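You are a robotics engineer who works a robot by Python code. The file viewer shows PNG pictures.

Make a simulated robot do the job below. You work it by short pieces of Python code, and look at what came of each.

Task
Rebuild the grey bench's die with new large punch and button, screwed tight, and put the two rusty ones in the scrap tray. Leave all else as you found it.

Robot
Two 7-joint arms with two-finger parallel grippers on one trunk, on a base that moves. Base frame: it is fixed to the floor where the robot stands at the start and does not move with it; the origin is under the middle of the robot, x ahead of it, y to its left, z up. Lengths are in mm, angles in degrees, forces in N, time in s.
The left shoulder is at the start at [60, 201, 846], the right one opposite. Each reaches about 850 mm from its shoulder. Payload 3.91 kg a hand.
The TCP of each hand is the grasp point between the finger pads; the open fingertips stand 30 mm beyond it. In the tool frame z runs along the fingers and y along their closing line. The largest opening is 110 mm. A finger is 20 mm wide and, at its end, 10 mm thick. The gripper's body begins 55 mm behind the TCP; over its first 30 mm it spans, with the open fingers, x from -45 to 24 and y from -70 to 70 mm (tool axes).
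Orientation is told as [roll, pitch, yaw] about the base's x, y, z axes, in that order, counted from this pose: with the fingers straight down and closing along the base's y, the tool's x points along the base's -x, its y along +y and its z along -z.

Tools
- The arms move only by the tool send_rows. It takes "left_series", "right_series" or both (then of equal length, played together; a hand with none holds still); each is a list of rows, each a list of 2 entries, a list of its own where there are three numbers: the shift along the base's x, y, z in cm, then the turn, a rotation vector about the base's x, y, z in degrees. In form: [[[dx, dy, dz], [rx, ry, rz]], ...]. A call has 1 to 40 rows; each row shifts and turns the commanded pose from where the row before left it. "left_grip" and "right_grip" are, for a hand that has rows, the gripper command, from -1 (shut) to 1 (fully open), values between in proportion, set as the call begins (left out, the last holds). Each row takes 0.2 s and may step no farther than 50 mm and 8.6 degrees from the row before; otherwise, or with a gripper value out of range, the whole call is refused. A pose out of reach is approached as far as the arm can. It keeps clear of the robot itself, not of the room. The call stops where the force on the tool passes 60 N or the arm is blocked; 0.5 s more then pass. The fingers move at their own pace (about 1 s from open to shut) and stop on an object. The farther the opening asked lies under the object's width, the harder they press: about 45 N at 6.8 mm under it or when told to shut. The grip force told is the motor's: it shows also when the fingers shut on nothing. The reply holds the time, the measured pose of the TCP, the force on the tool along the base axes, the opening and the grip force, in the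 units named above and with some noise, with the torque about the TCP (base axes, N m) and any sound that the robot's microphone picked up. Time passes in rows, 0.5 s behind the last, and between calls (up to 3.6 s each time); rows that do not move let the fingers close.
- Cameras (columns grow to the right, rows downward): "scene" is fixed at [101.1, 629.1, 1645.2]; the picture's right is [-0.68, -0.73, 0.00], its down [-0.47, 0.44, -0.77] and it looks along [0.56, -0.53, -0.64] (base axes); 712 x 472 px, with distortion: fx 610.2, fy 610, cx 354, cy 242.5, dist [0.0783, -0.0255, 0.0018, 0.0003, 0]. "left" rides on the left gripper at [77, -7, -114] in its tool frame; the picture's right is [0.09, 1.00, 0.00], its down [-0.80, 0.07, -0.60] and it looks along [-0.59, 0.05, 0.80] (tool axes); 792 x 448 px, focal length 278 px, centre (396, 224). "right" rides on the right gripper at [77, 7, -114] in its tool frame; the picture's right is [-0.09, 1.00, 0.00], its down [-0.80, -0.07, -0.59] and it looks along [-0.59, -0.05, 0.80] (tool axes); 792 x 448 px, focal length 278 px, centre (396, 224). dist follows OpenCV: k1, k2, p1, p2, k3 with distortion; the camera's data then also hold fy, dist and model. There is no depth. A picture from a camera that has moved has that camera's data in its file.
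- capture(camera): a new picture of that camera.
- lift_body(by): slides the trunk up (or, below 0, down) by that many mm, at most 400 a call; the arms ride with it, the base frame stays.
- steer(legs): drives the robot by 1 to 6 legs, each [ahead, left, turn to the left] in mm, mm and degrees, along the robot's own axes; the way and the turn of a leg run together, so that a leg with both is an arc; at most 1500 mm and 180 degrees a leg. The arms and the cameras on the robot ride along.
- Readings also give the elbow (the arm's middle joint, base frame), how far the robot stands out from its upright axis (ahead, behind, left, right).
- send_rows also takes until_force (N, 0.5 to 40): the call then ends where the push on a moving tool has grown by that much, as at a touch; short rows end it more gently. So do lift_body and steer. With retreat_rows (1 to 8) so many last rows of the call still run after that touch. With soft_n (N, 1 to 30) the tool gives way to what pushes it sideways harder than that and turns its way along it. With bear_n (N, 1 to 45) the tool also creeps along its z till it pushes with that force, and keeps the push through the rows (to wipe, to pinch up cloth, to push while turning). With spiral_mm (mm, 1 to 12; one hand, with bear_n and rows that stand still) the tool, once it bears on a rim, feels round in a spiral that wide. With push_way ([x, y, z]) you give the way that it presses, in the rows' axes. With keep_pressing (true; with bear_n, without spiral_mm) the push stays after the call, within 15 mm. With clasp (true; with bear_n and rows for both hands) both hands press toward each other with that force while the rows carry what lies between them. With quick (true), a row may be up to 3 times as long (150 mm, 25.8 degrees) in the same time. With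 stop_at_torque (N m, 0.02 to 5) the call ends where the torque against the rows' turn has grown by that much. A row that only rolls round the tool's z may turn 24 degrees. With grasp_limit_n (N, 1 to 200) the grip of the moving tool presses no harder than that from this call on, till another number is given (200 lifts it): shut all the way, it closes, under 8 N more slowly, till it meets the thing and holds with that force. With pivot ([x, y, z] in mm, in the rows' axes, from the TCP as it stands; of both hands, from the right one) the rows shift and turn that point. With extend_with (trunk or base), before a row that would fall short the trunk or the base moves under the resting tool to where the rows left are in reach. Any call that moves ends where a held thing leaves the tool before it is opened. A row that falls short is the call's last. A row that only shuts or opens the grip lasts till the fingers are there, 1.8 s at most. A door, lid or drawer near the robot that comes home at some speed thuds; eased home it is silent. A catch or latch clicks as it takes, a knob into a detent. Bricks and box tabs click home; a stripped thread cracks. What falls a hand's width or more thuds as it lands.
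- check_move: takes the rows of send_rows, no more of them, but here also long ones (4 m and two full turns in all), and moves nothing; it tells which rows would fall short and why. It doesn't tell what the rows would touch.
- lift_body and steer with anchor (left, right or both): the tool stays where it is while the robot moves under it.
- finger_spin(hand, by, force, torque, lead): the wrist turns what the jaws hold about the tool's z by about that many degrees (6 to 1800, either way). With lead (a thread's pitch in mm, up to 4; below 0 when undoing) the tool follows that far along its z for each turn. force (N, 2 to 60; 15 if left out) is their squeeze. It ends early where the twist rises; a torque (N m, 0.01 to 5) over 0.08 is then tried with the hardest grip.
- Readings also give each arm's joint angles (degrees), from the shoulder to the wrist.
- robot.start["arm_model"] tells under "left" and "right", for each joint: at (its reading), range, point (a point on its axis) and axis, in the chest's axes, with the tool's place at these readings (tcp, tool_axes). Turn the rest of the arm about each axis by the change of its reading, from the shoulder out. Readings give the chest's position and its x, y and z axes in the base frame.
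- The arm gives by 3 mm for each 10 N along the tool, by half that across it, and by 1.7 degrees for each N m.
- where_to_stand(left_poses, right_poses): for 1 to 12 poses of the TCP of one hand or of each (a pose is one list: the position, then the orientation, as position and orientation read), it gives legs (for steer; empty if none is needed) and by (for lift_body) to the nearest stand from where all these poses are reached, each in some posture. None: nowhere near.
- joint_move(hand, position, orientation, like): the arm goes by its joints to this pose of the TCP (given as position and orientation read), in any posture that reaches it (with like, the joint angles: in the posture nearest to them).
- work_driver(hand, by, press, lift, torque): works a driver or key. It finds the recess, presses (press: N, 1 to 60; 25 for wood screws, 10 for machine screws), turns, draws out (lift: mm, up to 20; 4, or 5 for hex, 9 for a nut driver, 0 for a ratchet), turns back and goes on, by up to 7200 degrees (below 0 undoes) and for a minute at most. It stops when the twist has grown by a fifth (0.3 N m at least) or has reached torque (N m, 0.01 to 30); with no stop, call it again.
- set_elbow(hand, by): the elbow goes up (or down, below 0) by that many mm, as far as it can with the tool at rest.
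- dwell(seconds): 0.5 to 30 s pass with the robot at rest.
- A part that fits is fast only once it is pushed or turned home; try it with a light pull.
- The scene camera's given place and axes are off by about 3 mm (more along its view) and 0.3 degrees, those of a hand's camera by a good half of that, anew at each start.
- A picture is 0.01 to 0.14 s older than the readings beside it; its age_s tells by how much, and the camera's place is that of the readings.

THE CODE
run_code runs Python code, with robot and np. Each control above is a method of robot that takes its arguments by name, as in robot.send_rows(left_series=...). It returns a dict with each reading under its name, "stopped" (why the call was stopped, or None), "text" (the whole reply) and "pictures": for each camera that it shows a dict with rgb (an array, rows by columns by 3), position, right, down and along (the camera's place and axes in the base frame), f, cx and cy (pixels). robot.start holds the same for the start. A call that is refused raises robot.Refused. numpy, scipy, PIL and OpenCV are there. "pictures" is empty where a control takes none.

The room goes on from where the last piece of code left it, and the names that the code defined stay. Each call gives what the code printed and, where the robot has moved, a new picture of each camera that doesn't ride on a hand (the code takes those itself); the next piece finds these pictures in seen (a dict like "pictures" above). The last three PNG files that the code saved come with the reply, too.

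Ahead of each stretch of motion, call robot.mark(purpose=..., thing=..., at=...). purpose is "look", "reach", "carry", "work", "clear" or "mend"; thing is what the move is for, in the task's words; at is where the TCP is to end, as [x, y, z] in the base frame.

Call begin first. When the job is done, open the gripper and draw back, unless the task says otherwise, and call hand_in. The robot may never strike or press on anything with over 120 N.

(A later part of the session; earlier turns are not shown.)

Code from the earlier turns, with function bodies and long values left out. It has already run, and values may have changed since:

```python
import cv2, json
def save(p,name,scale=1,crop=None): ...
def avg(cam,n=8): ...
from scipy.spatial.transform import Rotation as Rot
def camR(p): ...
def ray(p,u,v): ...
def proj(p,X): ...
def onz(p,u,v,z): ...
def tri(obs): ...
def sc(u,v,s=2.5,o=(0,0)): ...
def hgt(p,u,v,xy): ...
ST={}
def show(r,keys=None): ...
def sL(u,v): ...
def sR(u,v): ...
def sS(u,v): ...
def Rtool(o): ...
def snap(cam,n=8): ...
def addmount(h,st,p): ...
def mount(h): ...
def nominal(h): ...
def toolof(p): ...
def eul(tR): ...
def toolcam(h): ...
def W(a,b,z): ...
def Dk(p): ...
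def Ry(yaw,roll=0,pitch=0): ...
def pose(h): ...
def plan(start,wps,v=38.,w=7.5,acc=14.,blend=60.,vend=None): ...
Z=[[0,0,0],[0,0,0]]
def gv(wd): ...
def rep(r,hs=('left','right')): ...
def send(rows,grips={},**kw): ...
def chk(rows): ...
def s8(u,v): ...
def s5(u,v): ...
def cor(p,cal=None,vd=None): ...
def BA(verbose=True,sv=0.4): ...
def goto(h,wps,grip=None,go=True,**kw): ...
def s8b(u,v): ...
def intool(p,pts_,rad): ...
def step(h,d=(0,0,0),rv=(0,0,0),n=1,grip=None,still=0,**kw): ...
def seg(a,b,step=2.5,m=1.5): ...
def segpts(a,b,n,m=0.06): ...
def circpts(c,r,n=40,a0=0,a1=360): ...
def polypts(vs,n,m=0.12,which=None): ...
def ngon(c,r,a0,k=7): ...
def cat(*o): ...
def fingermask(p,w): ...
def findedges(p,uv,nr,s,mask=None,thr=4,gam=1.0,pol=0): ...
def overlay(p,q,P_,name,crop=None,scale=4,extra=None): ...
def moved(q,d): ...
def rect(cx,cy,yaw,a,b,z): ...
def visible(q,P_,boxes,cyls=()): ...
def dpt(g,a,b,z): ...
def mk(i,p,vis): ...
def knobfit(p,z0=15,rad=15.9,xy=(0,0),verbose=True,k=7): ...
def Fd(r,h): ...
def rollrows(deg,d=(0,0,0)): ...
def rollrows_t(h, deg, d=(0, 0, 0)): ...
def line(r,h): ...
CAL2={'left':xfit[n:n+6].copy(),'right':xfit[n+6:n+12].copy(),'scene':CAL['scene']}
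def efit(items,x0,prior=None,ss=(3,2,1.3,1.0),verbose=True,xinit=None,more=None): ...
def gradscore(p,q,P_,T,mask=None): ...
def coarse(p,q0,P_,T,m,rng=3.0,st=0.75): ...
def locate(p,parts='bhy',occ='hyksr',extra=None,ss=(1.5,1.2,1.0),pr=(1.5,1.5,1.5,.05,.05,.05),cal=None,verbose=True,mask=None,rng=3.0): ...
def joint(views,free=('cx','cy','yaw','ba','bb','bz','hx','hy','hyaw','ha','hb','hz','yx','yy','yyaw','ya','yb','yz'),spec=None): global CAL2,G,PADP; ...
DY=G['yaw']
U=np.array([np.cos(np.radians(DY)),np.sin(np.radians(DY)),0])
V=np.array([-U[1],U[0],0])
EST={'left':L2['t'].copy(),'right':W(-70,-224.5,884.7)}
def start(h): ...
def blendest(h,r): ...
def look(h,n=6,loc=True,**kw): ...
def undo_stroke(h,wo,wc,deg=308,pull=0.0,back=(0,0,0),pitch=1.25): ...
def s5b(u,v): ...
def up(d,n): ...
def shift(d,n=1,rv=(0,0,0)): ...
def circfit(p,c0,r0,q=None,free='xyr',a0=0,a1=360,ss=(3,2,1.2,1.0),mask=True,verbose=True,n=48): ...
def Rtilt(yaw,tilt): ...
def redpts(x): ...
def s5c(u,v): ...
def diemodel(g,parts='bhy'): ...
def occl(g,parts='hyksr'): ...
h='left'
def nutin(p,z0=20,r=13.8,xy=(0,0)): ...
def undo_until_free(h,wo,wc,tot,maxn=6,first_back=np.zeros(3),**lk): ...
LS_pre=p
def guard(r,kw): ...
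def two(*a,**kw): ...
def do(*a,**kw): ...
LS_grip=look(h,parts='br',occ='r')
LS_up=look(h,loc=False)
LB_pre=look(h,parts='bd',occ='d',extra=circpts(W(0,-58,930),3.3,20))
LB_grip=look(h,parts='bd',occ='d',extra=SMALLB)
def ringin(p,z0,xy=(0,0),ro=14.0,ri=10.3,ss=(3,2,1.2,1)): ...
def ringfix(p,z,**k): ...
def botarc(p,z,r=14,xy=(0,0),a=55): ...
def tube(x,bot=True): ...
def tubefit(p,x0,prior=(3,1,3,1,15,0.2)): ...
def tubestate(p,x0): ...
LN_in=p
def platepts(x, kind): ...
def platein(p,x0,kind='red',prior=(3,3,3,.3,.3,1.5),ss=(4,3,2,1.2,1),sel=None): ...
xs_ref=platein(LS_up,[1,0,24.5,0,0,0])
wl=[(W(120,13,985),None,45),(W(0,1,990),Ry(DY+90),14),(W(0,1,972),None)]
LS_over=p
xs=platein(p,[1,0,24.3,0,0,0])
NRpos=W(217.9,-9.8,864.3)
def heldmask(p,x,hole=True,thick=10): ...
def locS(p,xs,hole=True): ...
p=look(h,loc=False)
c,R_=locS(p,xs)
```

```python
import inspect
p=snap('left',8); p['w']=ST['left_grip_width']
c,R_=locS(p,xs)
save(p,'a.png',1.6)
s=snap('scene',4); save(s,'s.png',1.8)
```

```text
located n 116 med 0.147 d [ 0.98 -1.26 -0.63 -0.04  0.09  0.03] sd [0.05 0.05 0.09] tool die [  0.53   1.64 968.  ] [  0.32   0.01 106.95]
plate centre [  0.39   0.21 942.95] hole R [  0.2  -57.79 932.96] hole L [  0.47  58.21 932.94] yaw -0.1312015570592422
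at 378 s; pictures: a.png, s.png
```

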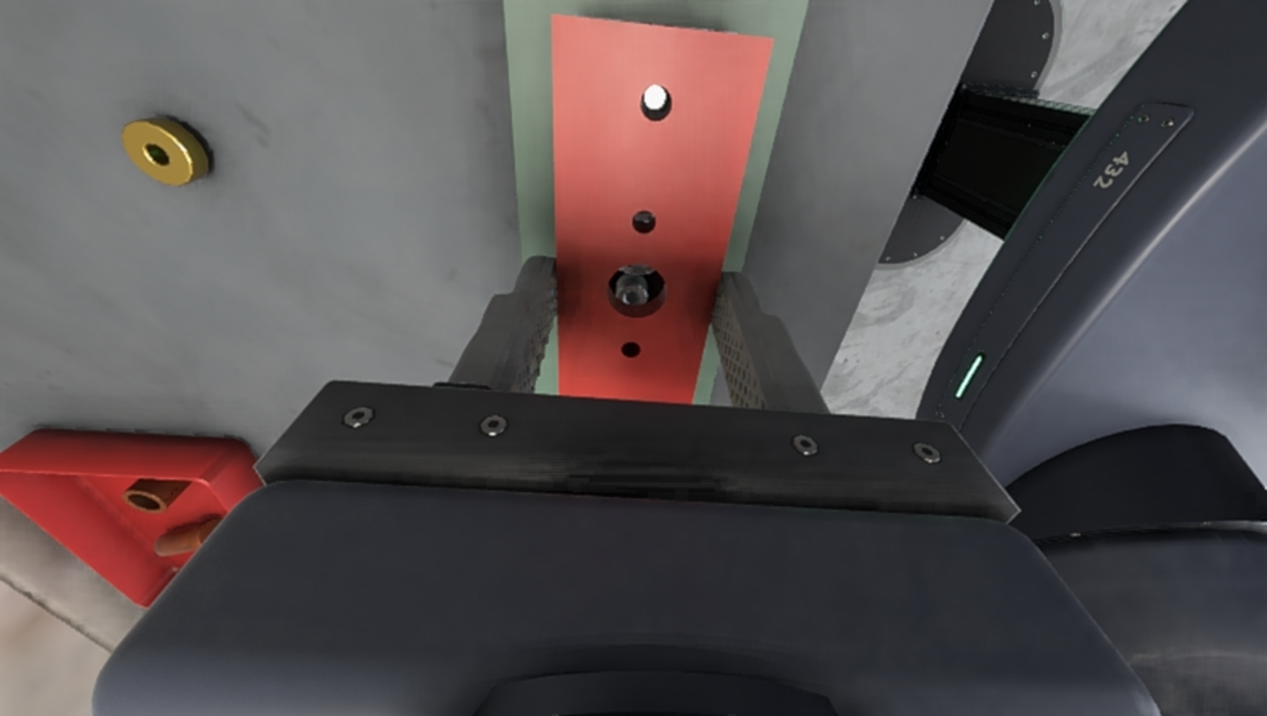

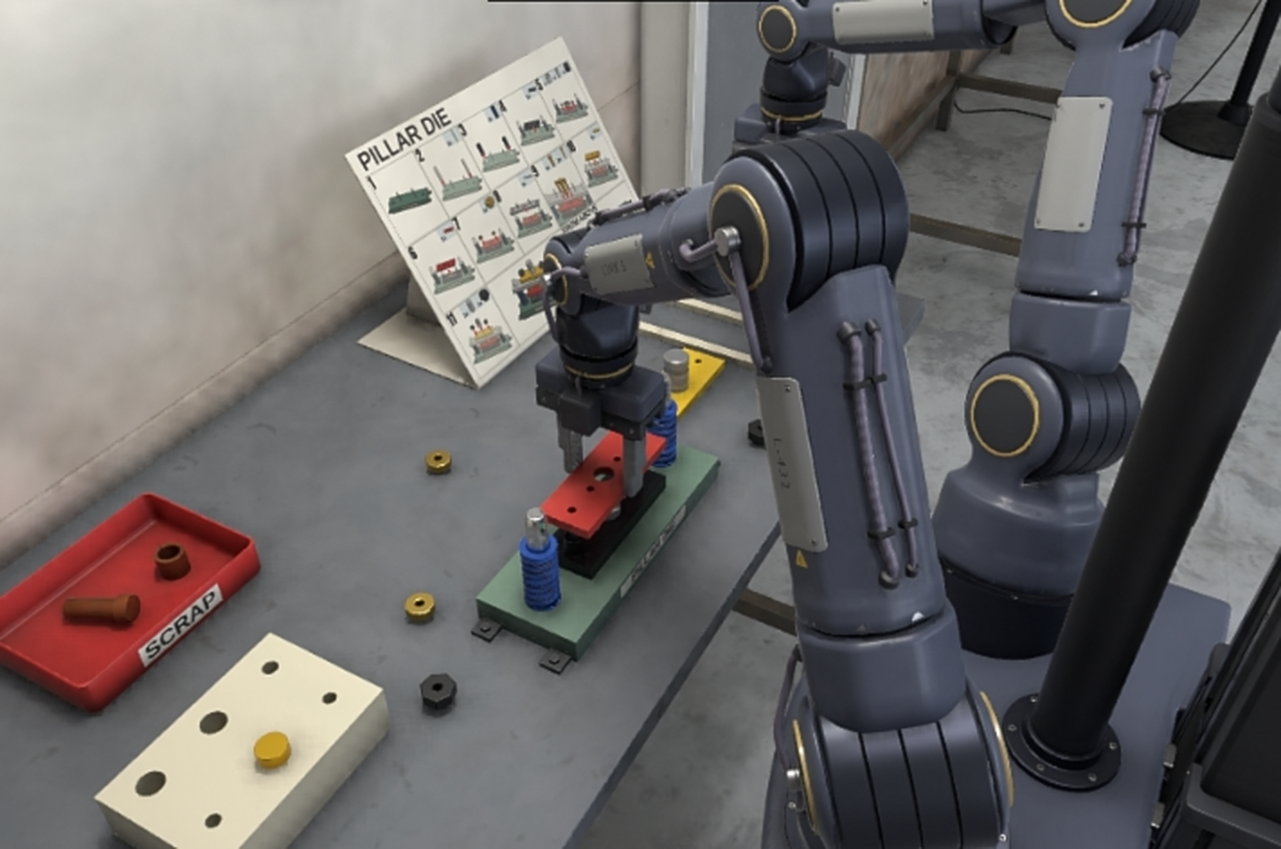

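```python
h='left'
robot.mark(purpose='carry',thing='stripper plate',at=W(0,1.4,943.5).tolist())
d=-0.35*U-0.2*V
rows=shift(d+np.array([0,0,-2]),1,(0,0,0.1))+up(-22,8)+up(-4,4)
r=do(h,rows,until_force=7)
print(r['text'])
p=snap('left',6); p['w']=ST['left_grip_width']
c,R_=locS(p,xs,False); print(platein(p,xs))
save(p,'a.png',1.6)
```

```text
t 381.1 stopped in row 13 (left hand): the force on the tool changed by as much as was asked; the commanded pose now lies on the row's line, as far along as the tool got die [  0.44   1.98 945.1 ] ori [0.3, 0.0, 106.9] F [-0.49  0.78 -5.6 ] T [0.01, 0.03, -0.03] w 55.5 g 44.6 j7 120.0 []
t: 381.1
left_position: [699.4, 106.7, 945.1]
left_orientation: [0.3, 0.0, 106.9]
left_contact_force: [-0.7, 0.6, -5.6]
left_ft_torque: [0.01, 0.03, -0.03]
left_grip_width: 55.5
left_grasp_force: 44.6
left_joint angles: [-55.3, 47.5, -28.0, 93.2, 4.6, 54.5, 120.0]
left_elbow: [450.0, 163.0, 1334.6]
right_position: [793.9, -252.2, 1060.9]
right_orientation: [0.0, 0.0, 107.1]
right_contact_force: [-0.1, 0.2, -16.2]
right_ft_torque: [0.0, -0.01, -0.01]
right_grip_width: 56.0
right_grasp_force: 45.1
right_joint angles: [31.7, 10.0, 13.9, 90.2, -22.2, 74.6, -102.9]
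right_elbow: [490.5, -274.5, 1349.0]
left joints allow a turn about the tool's z of: [340.0, -90.0]
trunk travel left (down, up): [-492.0, 98.0]
robot x, y, heading: [281.9, 20.6, 17.2]
stands out: [479.0, 287.0, 296.0, 519.0]
chest position: [286.5, 20.6, 1046.6]
chest axes: [[0.9542, 0.2991, -0.0026], [-0.2991, 0.9542, 0.002], [0.003, -0.0011, 1.0]]
stopped in row 13 (left hand): the force on the tool changed by as much as was asked; the commanded pose now lies on the row's line, as far along as the tool got
located n 88 med 0.109 d [ 0.82  0.99  0.15 -0.05  0.06 -0.04] sd [0.06 0.18 0.09] tool die [  0.1    2.19 944.41] [  0.38   0.02 106.92]
plate centre [ -0.07   0.75 919.35] hole R [ -0.3  -57.25 909.37] hole L [  0.04  58.75 909.34] yaw -0.164771870286458
plate in tool [ 1.45 -0.   25.06 -0.02  0.33 -0.02] med 0.113 sd [0.02 0.03 0.06 0.23 0.1  0.03]
[ 1.45 -0.   25.06 -0.02  0.33 -0.02]
at 381 s; pictures: scene, a.png
```

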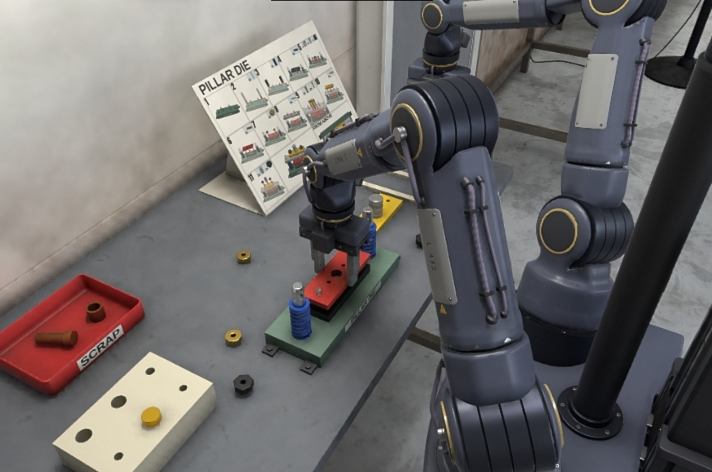

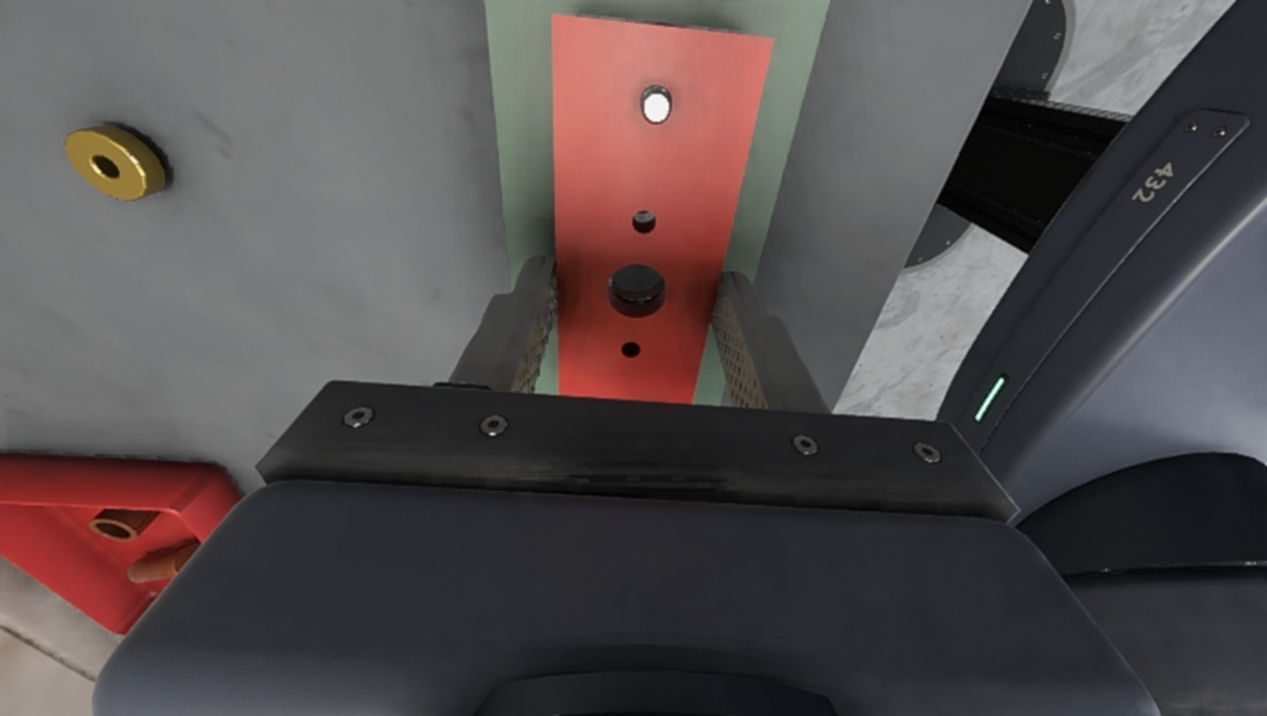

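```python
p=snap('left',10); p['w']=ST['left_grip_width']
xs2=platein(p,xs)
m=heldmask(p,xs2,False)
q0=cor(p,CAL2); uv=proj(q0,circpts(W(0,-58,930),4.2,20)[0]); 
ex=cat(circpts(NRpos,13.45,48),circpts(W(0,-58,930),3.15,24))
cv2.fillConvexPoly(m,cv2.convexHull(np.round(uv-0.5).astype(np.int32)),0); 
uvc=uv.mean(0); cv2.circle(m,(int(uvc[0]),int(uvc[1])),13,0,-1)
locate(p,parts='b',occ='',extra=ex,mask=m,rng=3.75)
R_=p['R']@Rot.from_rotvec(np.radians(xs2[3:6]*[0,0,1])).as_matrix(); c=p['t']+p['R']@xs2[:3]
print('plate centre',Dk(c),'hole R',Dk(c+R_@[58,0,0]),'hole L',Dk(c+R_@[-58,0,0]),'yaw',eul(R_)[2]-DY-90)
overlay(p,p['q'],np.r_[p['used'],circpts(c+R_@[58,0,0],4.6,20)[0]],'a.png',(360,30,460,110),10)
overlay(p,p['q'],p['used'],'b.png',None,1.8)
```

```text
plate in tool [ 1.45 -0.01 25.07 -0.05  0.33 -0.01] med 0.112 sd [0.02 0.03 0.06 0.23 0.1  0.03]
located n 112 med 0.139 d [ 0.66  0.59 -0.03 -0.02 -0.01  0.02] sd [0.04 0.03 0.09] tool die [ -0.17   1.86 944.22] [  0.29   0.01 106.98]
plate centre [ -0.3    0.41 919.15] hole R [ -0.39 -57.59 919.16] hole L [ -0.21  58.41 919.15] yaw -0.08921896552358533
at 381 s; pictures: a.png, b.png
```

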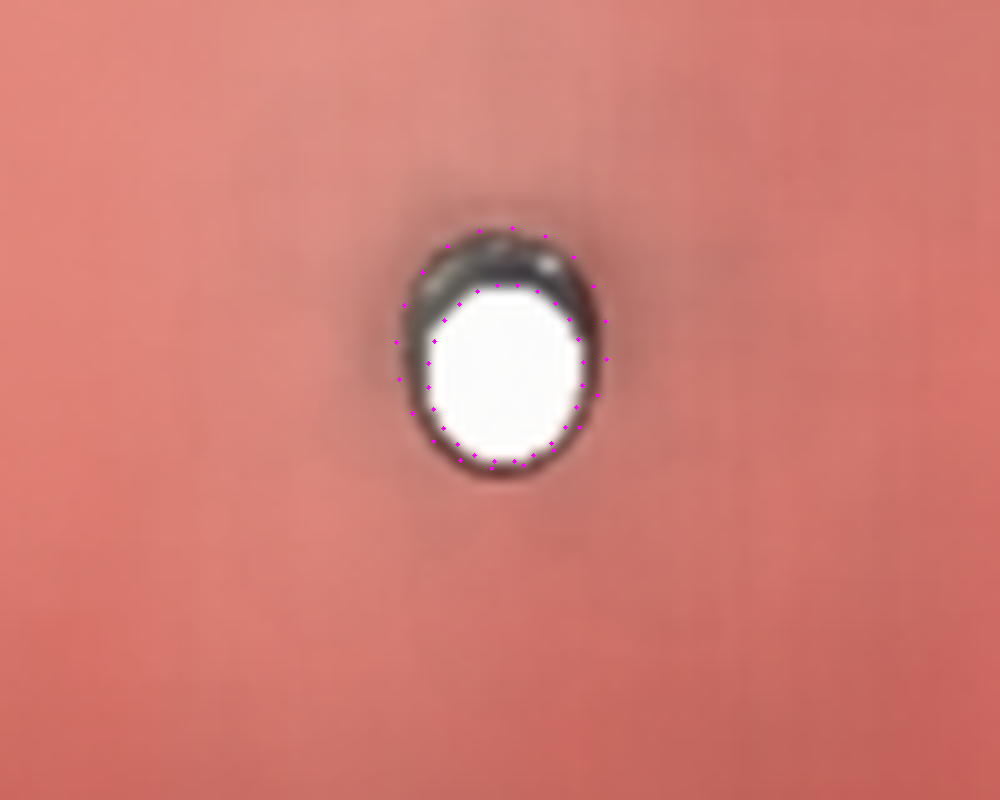

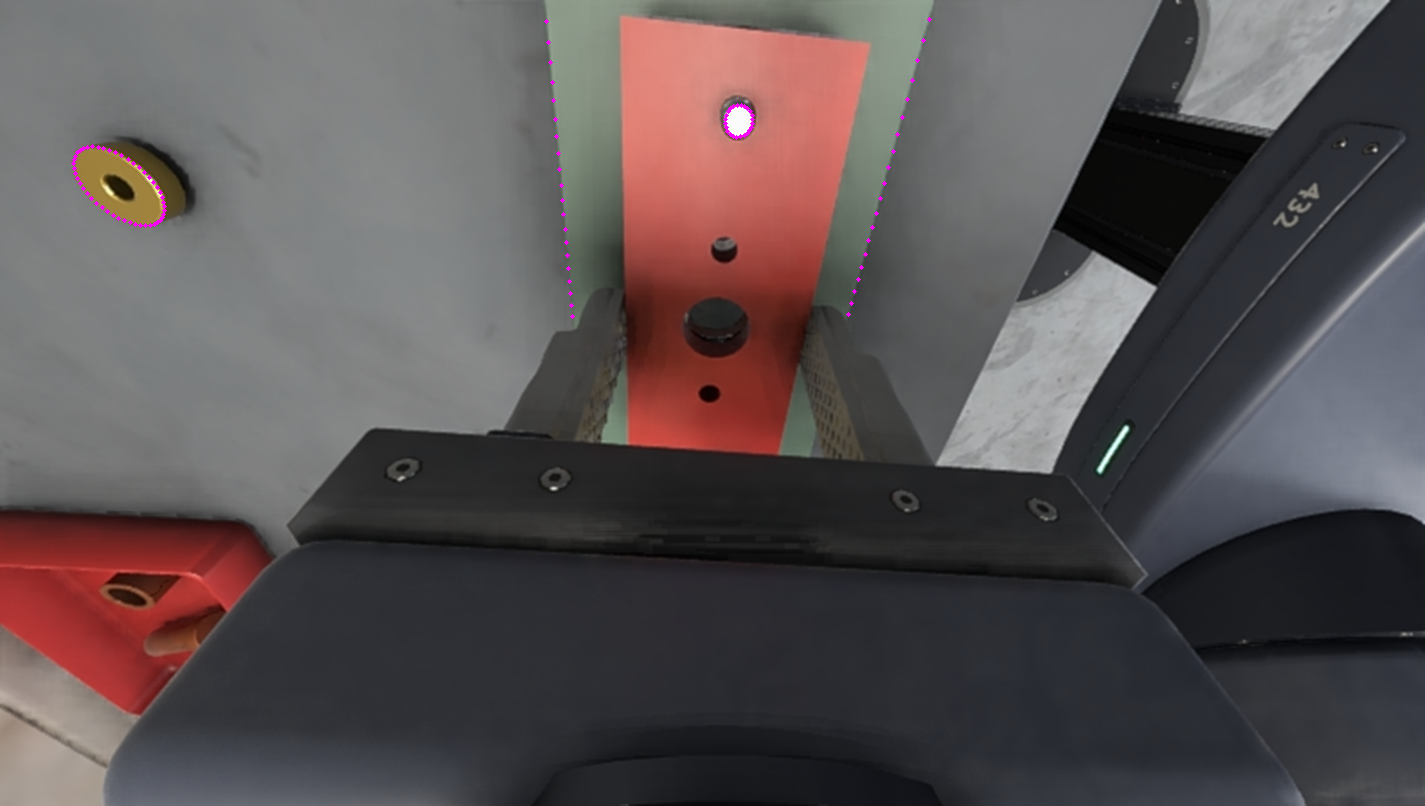

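```python
EST['left']=p['t'].copy()
r=do(h,shift(0.3*U-0.5*V+np.array([0,0,-1.2]),2,(0,0,0.05))+[Z]*1)
def chkS():
    p=snap('left',8); p['w']=ST['left_grip_width']
    x2=platein(p,xs)
    m=heldmask(p,x2,False)
    uvc=proj(cor(p,CAL2),np.array([W(0,-58,930)]))[0]; cv2.circle(m,(int(uvc[0]),int(uvc[1])),13,0,-1)
    locate(p,parts='b',occ='',extra=ex,mask=m,rng=3.75)
    R_=p['R']@Rot.from_rotvec(np.radians(x2[3:6]*[0,0,1])).as_matrix(); c=p['t']+p['R']@x2[:3]
    print('plate centre',Dk(c),'hole R',Dk(c+R_@[58,0,0]),'hole L',Dk(c+R_@[-58,0,0]),'yaw',eul(R_)[2]-DY-90)
    EST['left']=p['t'].copy(); return p
p=chkS()
```

```text
t 381.7 None die [  0.39   1.47 945.1 ] ori [0.2, 0.0, 106.9] F [-0.52  0.68 -2.4 ] T [0.04, 0.0, 0.0] w 55.5 g 45.0 j7 120.1 []
plate in tool [ 1.46  0.01 25.04  0.12  0.39  0.  ] med 0.135 sd [0.02 0.03 0.07 0.23 0.1  0.03]
located n 112 med 0.141 d [ 1.15 -0.7   0.56  0.01 -0.05  0.02] sd [0.04 0.03 0.08] tool die [ -0.21   1.25 944.19] [  0.22   0.   107.  ]
plate centre [ -0.32  -0.2  919.15] hole R [ -0.41 -58.2  919.16] hole L [ -0.23  57.8  919.15] yaw -0.08453551020842553
at 382 s; pictures: scene
```

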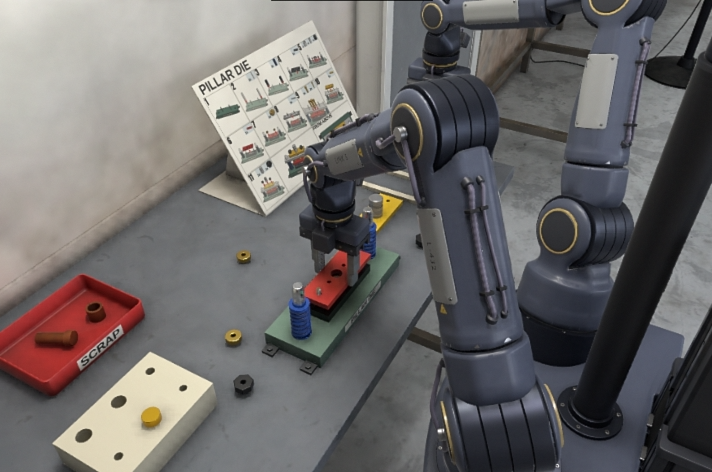

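```python
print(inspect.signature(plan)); print(NRpos, Dk(NRpos))
wl=[(W(0,1.3,985),Ry(DY+90),15),(W(205,-9,965),Ry(DY+90),30),(W(217.9,-9.8,912),Ry(DY+90))]
rows=two(None,wl+[(W(217.9,-9.8,884),Ry(DY+90))],go=False)
```

```text
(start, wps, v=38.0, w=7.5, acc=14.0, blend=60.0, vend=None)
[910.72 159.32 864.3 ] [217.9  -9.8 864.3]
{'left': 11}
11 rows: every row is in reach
at 382 s; pictures: scene
```

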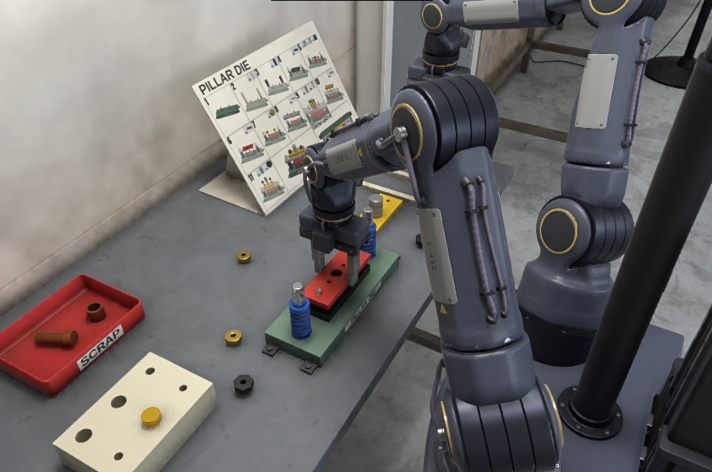

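```python
robot.mark(purpose='clear',thing='stripper plate',at=W(0,1.3,985).tolist())
r=do(h,[Z]*2,66)
p=snap('left',6); p['w']=ST['left_grip_width']; x2=platein(p,xs); print(r['left_grip_width'])
robot.mark(purpose='reach',thing='brass nut',at=W(217.9,-9.8,884.5).tolist())
r=two(None,wl,gl=66,pl=dict(v=32))
p=snap('left',8); p['w']=ST['left_grip_width']
q=cor(p,CAL2); t,R=toolof(p); 
xn=nutin(p,z0=912-864.3,r=13.45); print('nut in tool',xn, efit.med)
x3=efit([(p,lambda x:(cor(toolcam('left')),*circpts(x[:3],13.45,48)),None)],xn,[3,3,5],ss=(2.5,1.5,1),verbose=True)
overlay(p,cor(toolcam('left')),circpts(x3[:3],13.45,48)[0],'a.png',(300,60,500,240),5)
save(p,'b.png',1.6)
```

```text
t 382.7 None die [  0.14   1.34 943.6 ] ori [0.3, 0.0, 106.9] F [-0.05 -0.51 -0.7 ] T [0.03, 0.04, 0.0] w 65.8 g 0.2 j7 120.0 []
   mean F [ 0.22  0.44 -0.49]
plate in tool [ 1.15  0.65 24.27  0.24  0.41 -0.01] med 0.145 sd [0.02 0.02 0.06 0.22 0.1  0.03]
65.8
t 386.2 stopped: None ["left joints allow a turn about the tool's z of: [290.0, -60.0]"]
  left pos [911.8, 159.3, 910.3] die [218.92 -10.14 910.3 ] ori [0.1, 0.2, 107.5] F(die) [-0.33 -0.74  0.5 ] T [-0.01, 0.01, 0.01] w 65.8 g 0.1 
     j [-29.6, 81.5, -25.4, 24.2, 7.1, 83.6, 112.3] elb [597.6, 189.6, 1150.5]
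    left est [217.9  -9.8 912. ] cam-pose die [218.42  -9.6  910.19] [  0.08   0.24 107.36]
nut in tool [-1.44 -1.29 47.18] 0.341022209855431
efit n [48] med 0.121 x [ 1.04 -1.27 41.04] sd [0.16 0.04 0.34]
at 386 s; pictures: scene, a.png, b.png
```

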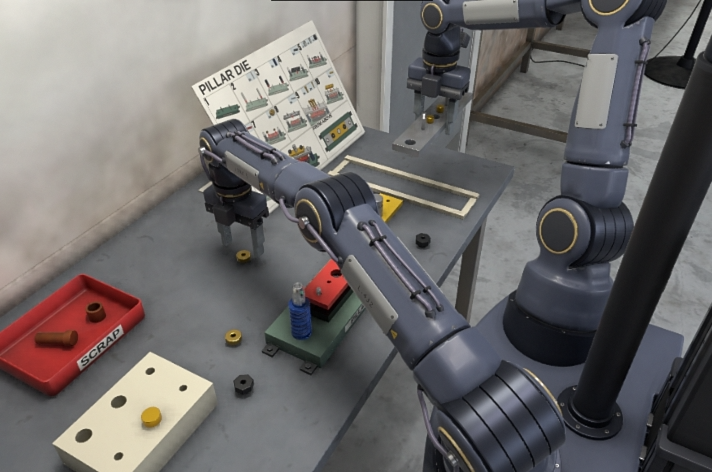

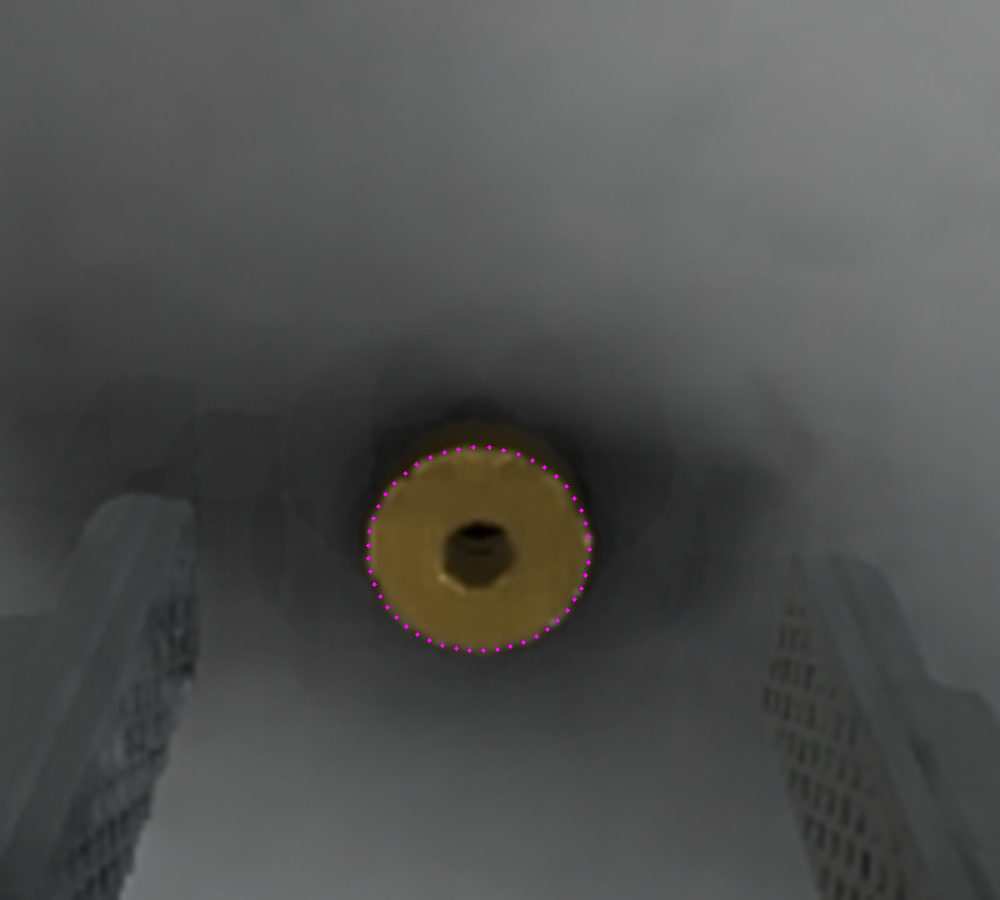

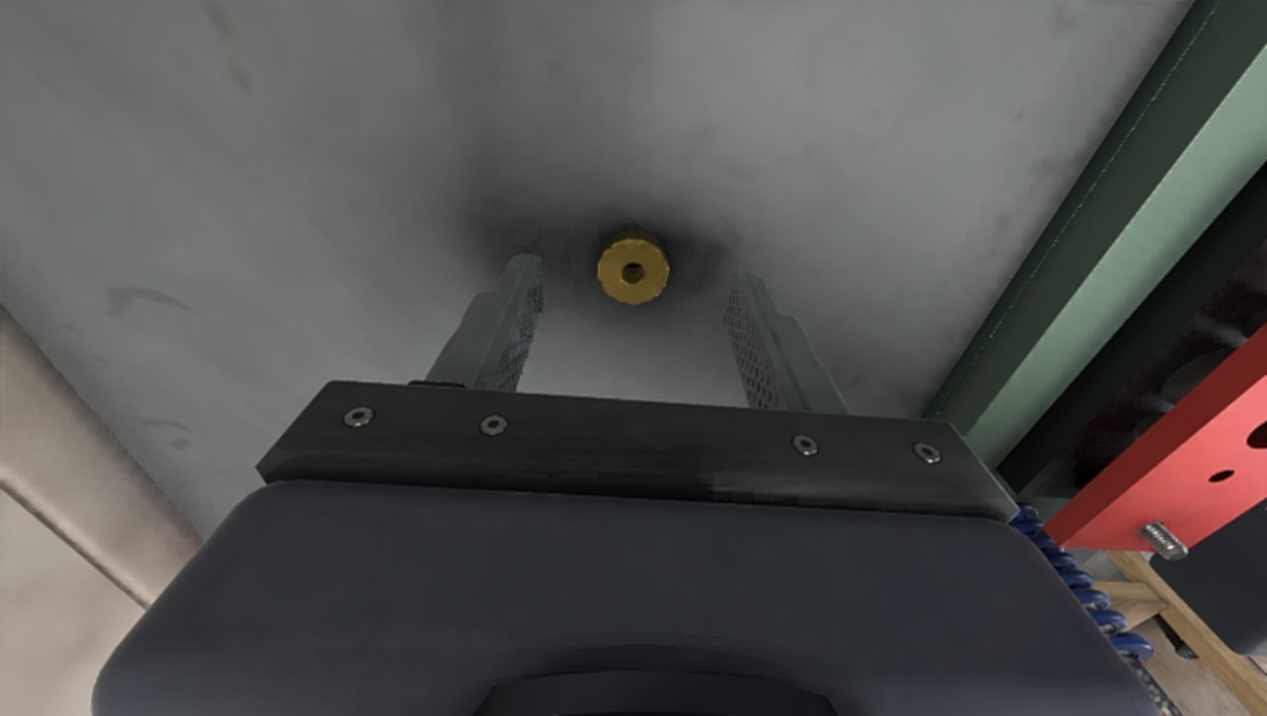

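```python
locate(p,parts='br',occ='r',rng=3.0)
overlay(p,p['q'],p['used'],'b.png',None,1.6)
qt=cor(toolcam('left'))
for z0 in (44,46,48):
    x3=efit([(p,lambda x:(qt,*circpts(x[:3],x[3],48)),None)],[-1,-1.3,z0,13.8],[3,3,0.01,2],ss=(2,1.2,1),verbose=False); 
    x4=efit([(p,lambda x:(qt,*circpts(x[:3],x[3],24)),None)],[x3[0],x3[1],z0,4.6],[3,3,0.01,2],ss=(2,1.2,1),verbose=False)
    print(z0,x3,x4)
```

```text
located n 101 med 0.091 d [-0.56 -0.99 -1.07  0.08 -0.03  0.02] sd [0.15 0.17 0.16] tool die [217.59 -10.39 909.12] [  0.03   0.17 107.39]
44 [-0.38 -1.15 44.   13.71] [-0.61 -1.17 44.    4.4 ]
46 [-1.34 -1.06 46.   13.89] [-1.57 -1.09 46.    4.45]
48 [-2.3  -0.98 48.   14.06] [-2.53 -1.01 48.    4.51]
at 386 s; pictures: b.png
```

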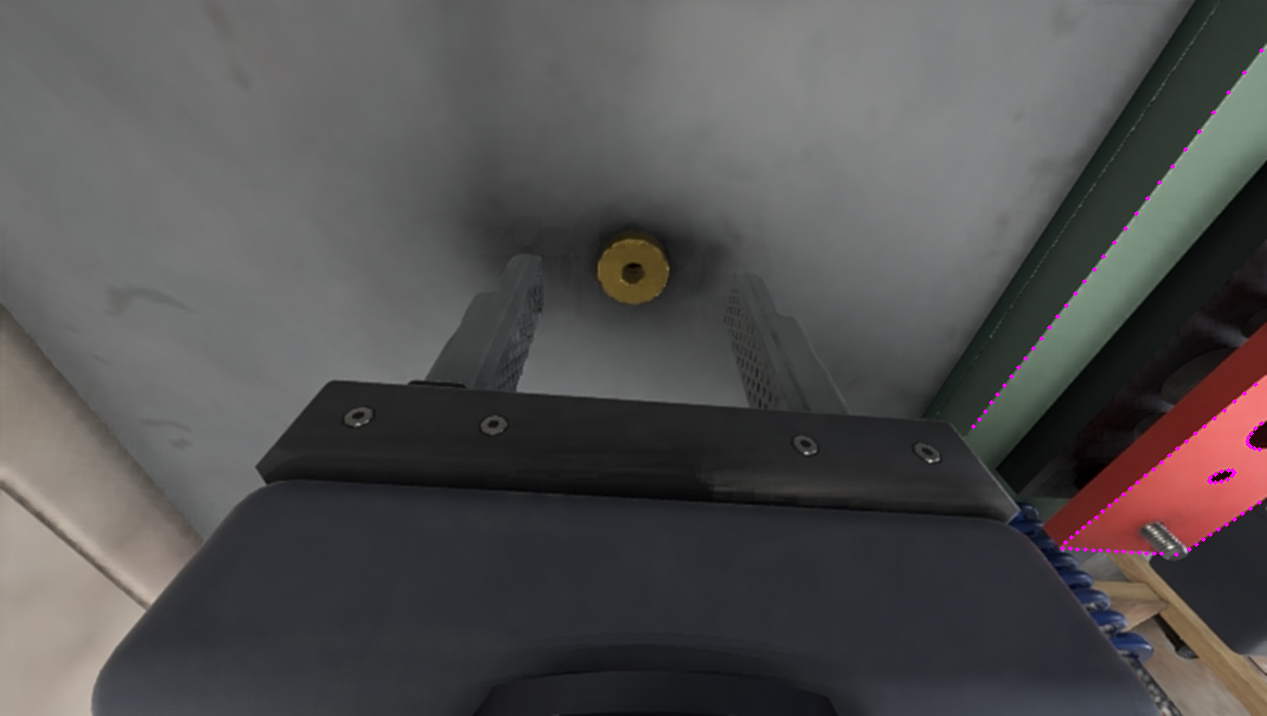

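```python
EST[h]=p['t'].copy()
tgt=p['t']+p['R']@np.array([-0.8,-1.1,44.8]); NRc=tgt.copy(); print(Dk(tgt)); tgt=np.r_[tgt[:2],884.6]
r=two(None,[(tgt,Ry(DY+90))],gl=40,pl=dict(v=9,acc=6),until_force=6)
p=snap('left',8); p['w']=ST['left_grip_width']
locate(p,parts='br',occ='r',rng=3.0)
x3=efit([(p,lambda x:(qt,*circpts(x[:3],x[3],48)),fingermask(p,p['w']))],[0,0,p['t'][2]-864.3,13.8],[3,3,0.01,2],ss=(2,1.2,1),verbose=True)
overlay(p,qt,circpts(x3[:3],x3[3],48)[0],'a.png',(300,80,500,260),5)
```

```text
[218.66  -9.71 864.32]
t 387.7 stopped: None ["left joints allow a turn about the tool's z of: [290.0, -60.0]"]
  left pos [911.5, 159.2, 886.8] die [218.61 -10.15 886.8 ] ori [0.0, -0.2, 106.7] F(die) [ 0.15 -1.2  -0.1 ] T [0.01, 0.02, 0.03] w 39.8 g 0.0 
     j [-29.3, 82.8, -25.4, 25.9, 6.8, 80.6, 111.8] elb [599.3, 188.5, 1142.7]
    left est [218.67  -9.71 884.6 ] cam-pose die [217.98  -8.55 888.84] [ -0.07  -0.18 106.78]
located n 57 med 0.052 d [ 0.88 -0.99 -2.72  0.03 -0.01  0.02] sd [0.21 0.25 0.18] tool die [218.53  -9.76 886.11] [ -0.09  -0.2  106.81]
efit n [48] med 0.138 x [ 0.58 -0.08 21.81 13.77] sd [0.04 0.04 0.01 0.03]
at 388 s; pictures: scene, a.png
```

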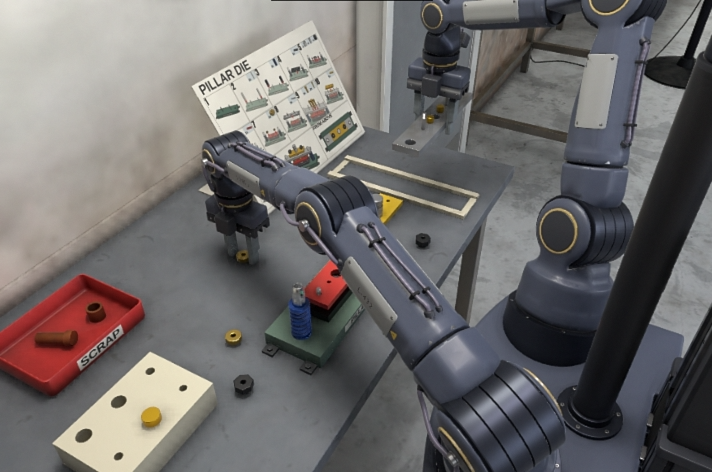

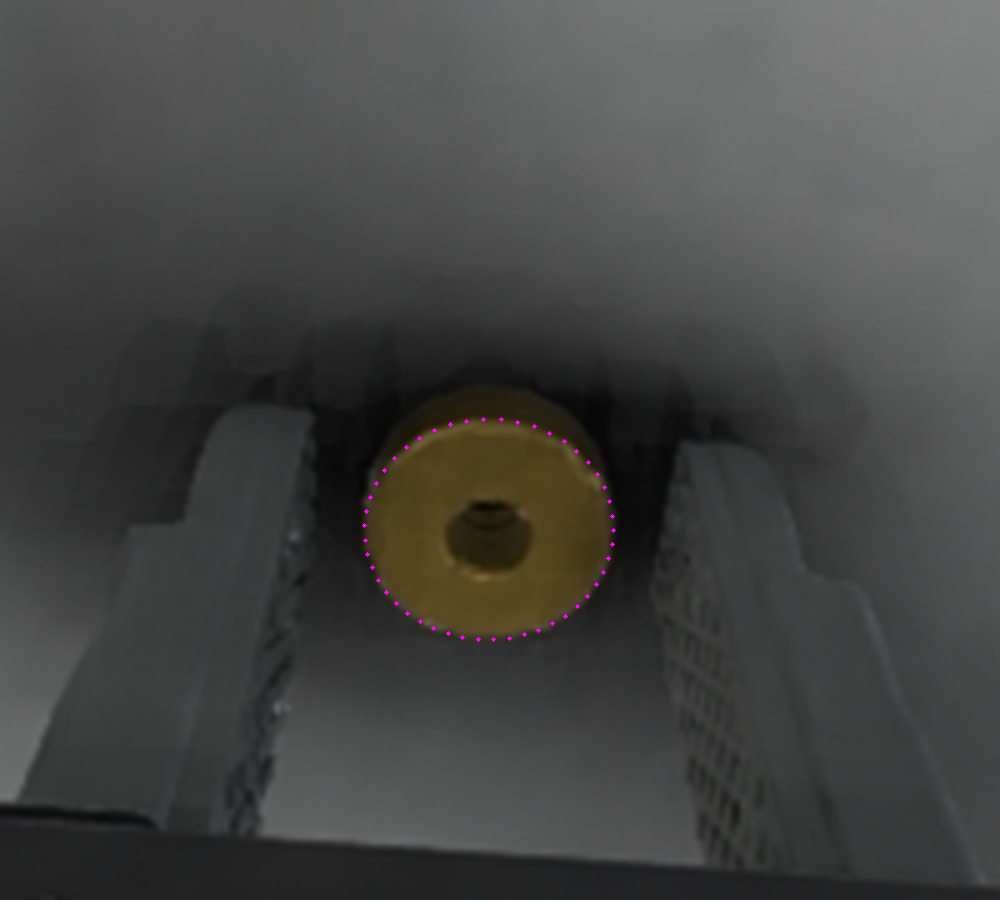

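```python
EST[h]=p['t'].copy()
r=do(h,shift(-0.5*V+np.array([0,0,-1.9]),1)+[Z]*4,18)
p=snap('left',8); p['w']=ST['left_grip_width']
locate(p,parts='br',occ='r',rng=3.0); EST[h]=p['t'].copy()
x3=efit([(p,lambda x:(qt,*circpts(x[:3],x[3],48)),fingermask(p,p['w']-1))],[0,0,p['t'][2]-864.3,13.8],[3,3,0.01,2],ss=(2,1.2,1),verbose=True)
NRg=p; xnR=x3.copy()
overlay(p,qt,circpts(x3[:3],x3[3],48)[0],'a.png',(300,80,500,260),5)
```

```text
t 388.8 None die [217.02  -9.87 885.  ] ori [0.0, -0.3, 106.7] F [ 0.51 -0.05 -0.9 ] T [0.01, -0.01, 0.0] w 26.2 g 38.3 j7 111.8 []
   mean F [ 0.21  0.01 -0.14]
located n 56 med 0.053 d [ 0.8  -0.53 -2.47 -0.01 -0.01 -0.01] sd [0.21 0.28 0.19] tool die [218.36 -10.39 883.73] [ -0.07  -0.29 106.87]
efit n [25] med 0.144 x [ 0.29 -0.17 19.43 13.78] sd [0.05 0.1  0.01 0.04]
at 389 s; pictures: scene, a.png
```

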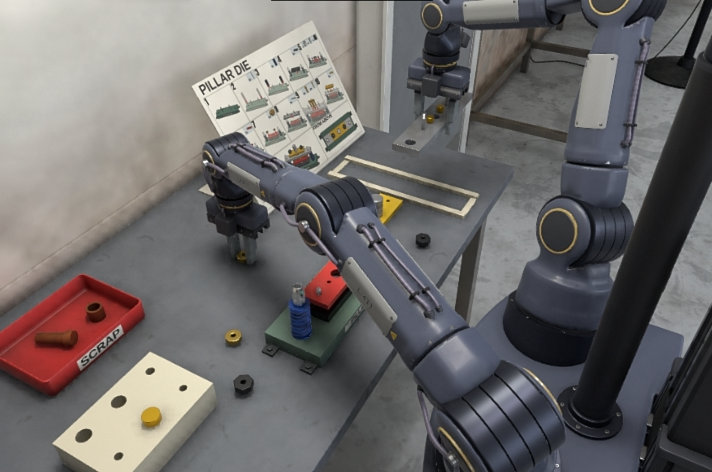

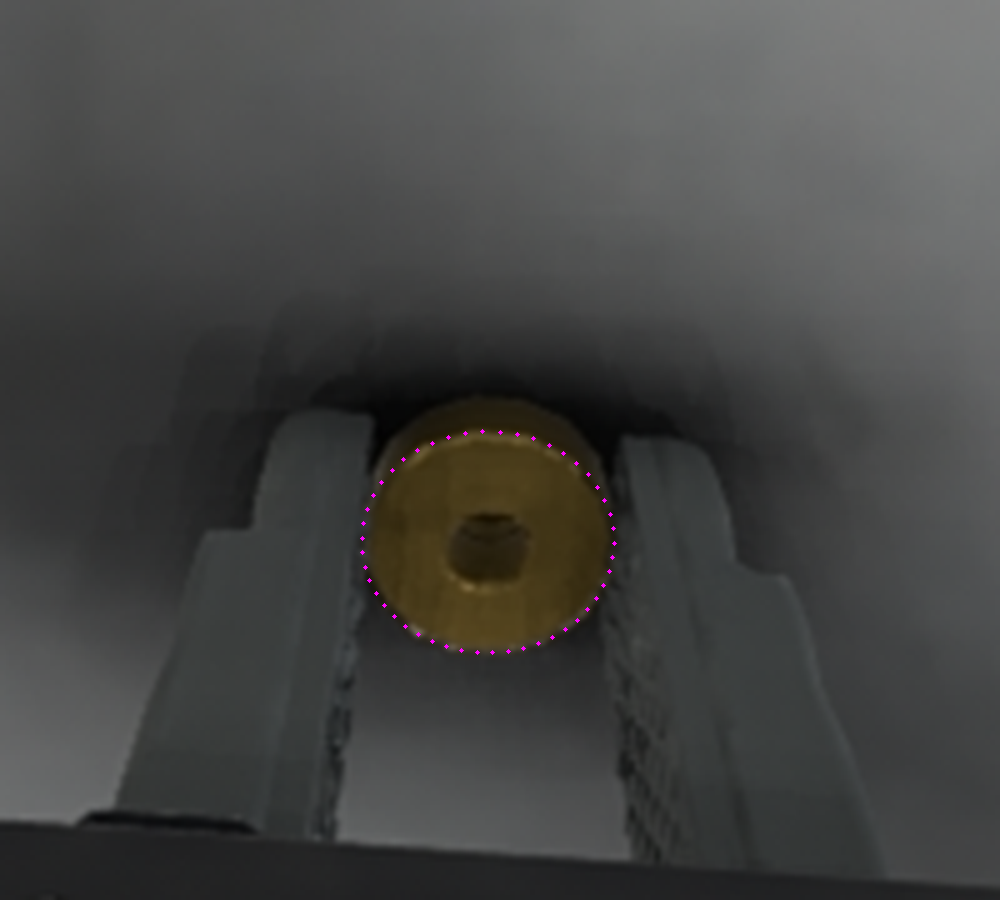

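```python
robot.mark(purpose='carry',thing='brass nut',at=W(0,-58,960).tolist())
e=EST[h]
wl=[(e+[0,0,25],Ry(DY+90),25),(W(90,-42,985),Ry(110),50),(W(0,-58,982),Ry(113),12),(W(0,-58,970),Ry(113))]
r=two(None,wl,pl=dict(v=24,acc=8))
def nutlook(b,xn,parts='br',occ='rn',n=8,extra=None):
    p=snap('left',n); p['w']=ST['left_grip_width']
    m=np.zeros((448,792),np.uint8)
    B=np.r_[circpts(xn[:3],15,24)[0],circpts(xn[:3]+[0,0,9],15,24)[0],circpts(xn[:3]+[0,0,15],9,24)[0]]
    cv2.fillConvexPoly(m,cv2.convexHull(np.round(proj(qt,B)-0.5).astype(np.int32)),1)
    locate(p,parts=parts,occ=occ,mask=m,rng=3.75,extra=extra); EST['left']=p['t'].copy()
    x=efit([(p,lambda x:(qt,*circpts(x[:3],x[3],48)),fingermask(p,p['w']-1))],xn,[3,3,0.01,2],ss=(2,1.2,1),verbose=False)
    print('nut in tool',x,'top',Dk(p['t']+p['R']@x[:3]),'bottom',Dk(p['t']+p['R']@(x[:3]+[0,0,15])))
    p['xn']=x; return p
p=nutlook(-58,xnR,occ='r')
overlay(p,p['q'],np.r_[p['used'],circpts(p['t']+p['R']@p['xn'][:3],13.8,32)[0]],'a.png',None,1.7)
save(p,'b.png',5,(300,80,500,260))
```

```text
t 392.1 stopped: None ["left joints allow a turn about the tool's z of: [350.0, -70.0]"]
  left pos [716.3, 49.5, 970.6] die [ -0.21 -57.66 970.6 ] ori [-0.1, 0.2, 113.1] F(die) [-0.4  -0.29 -0.6 ] T [-0.01, 0.01, -0.02] w 26.2 g 38.1 
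     j [-59.7, 51.7, -27.8, 83.1, 7.0, 61.7, 130.8] elb [451.6, 135.7, 1324.1]
    left est [ -0. -58. 970.] cam-pose die [ -0.29 -57.31 971.65] [ -0.11   0.25 113.2 ]
located n 123 med 0.124 d [ 0.83 -0.77 -1.01 -0.11  0.08 -0.01] sd [0.07 0.06 0.07] tool die [  0.28 -58.29 970.64] [  0.01   0.32 113.19]
nut in tool [ 0.49 -0.09 19.43 13.61] top [  0.43 -58.87 951.21] bottom [  0.44 -58.96 936.21]
at 392 s; pictures: scene, a.png, b.png
```

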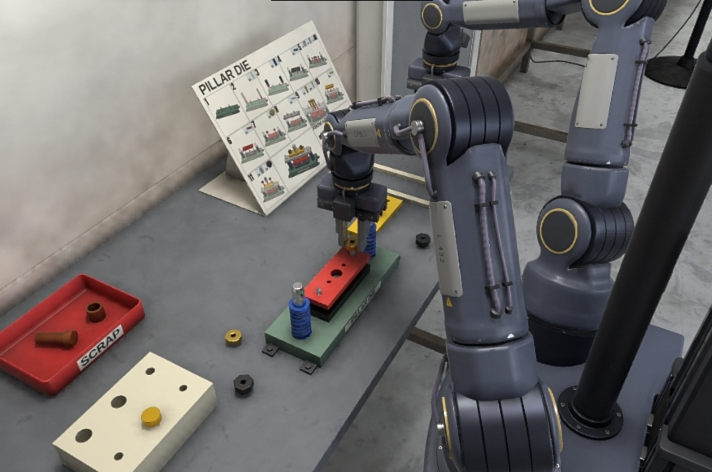

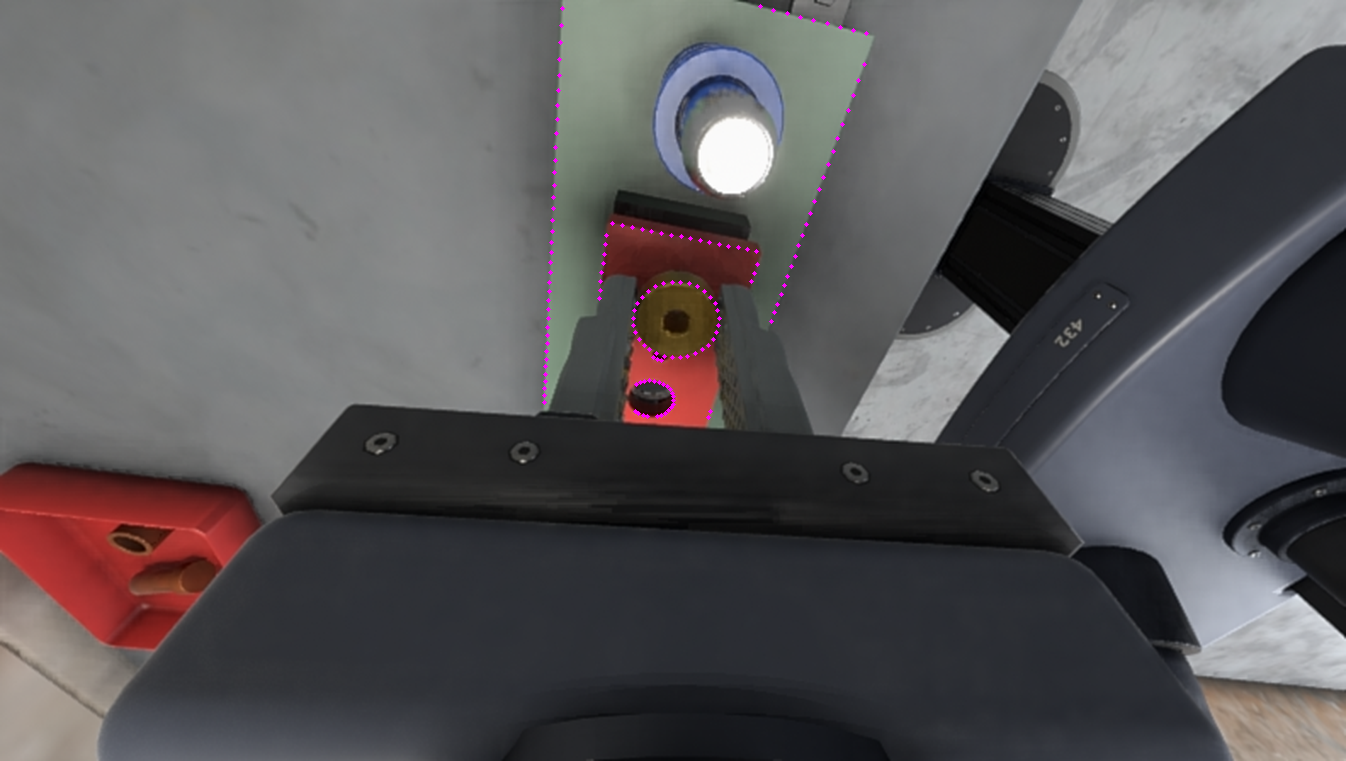

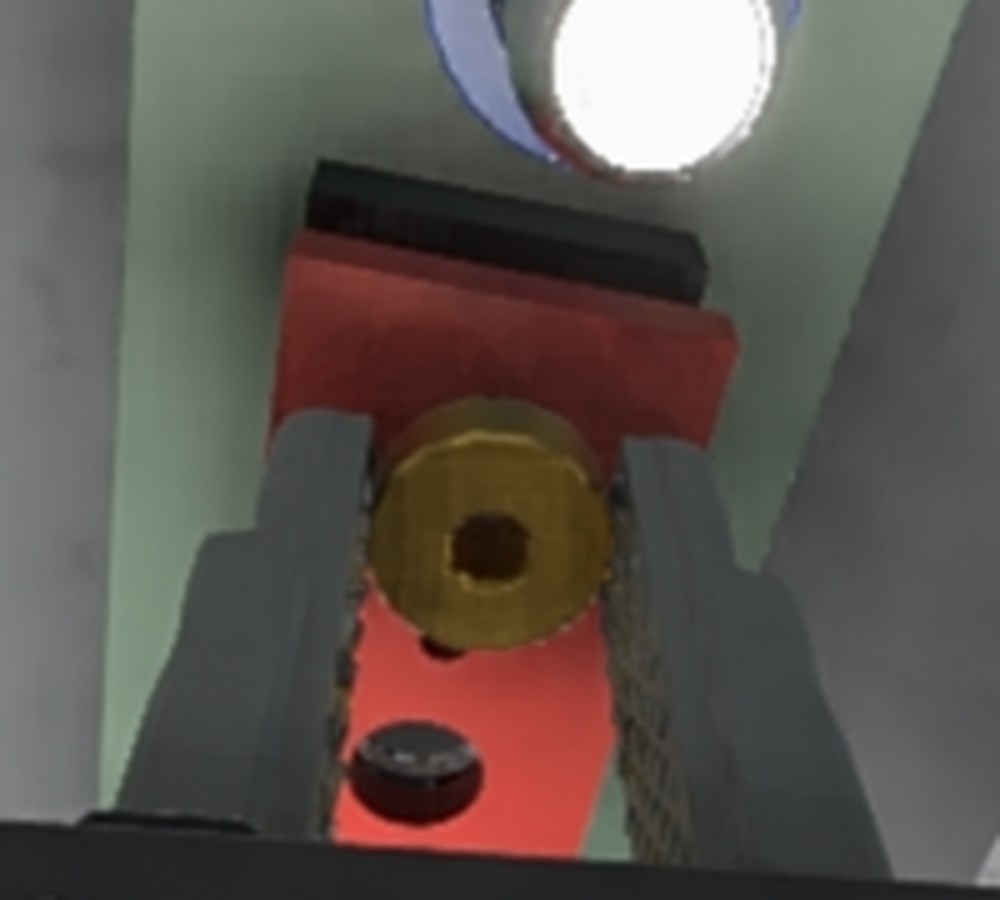

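```python
rows=shift(-0.4*U+0.85*V+np.array([0,0,-3]),2)+up(-14,10)
r=do(h,rows,until_force=3)
p=nutlook(-58,xnR,occ='r')
save(p,'b.png',5,(300,80,500,260))
```

```text
t 393.7 stopped in row 6 (left hand): the force on the tool changed by as much as was asked; the commanded pose now lies on the row's line, as far along as the tool got die [  0.   -55.95 967.5 ] ori [-0.1, 0.3, 113.2] F [-0.35  0.21 -0.5 ] T [0.0, 0.01, 0.0] w 26.2 g 38.0 j7 130.6 []
located n 117 med 0.107 d [ 0.99  0.64 -0.1  -0.1   0.07 -0.01] sd [0.06 0.06 0.08] tool die [  0.56 -56.37 966.89] [ -0.01   0.36 113.19]
nut in tool [ 0.48 -0.08 19.43 13.63] top [  0.71 -56.96 947.46] bottom [  0.73 -57.05 932.46]
at 394 s; pictures: scene, b.png
```

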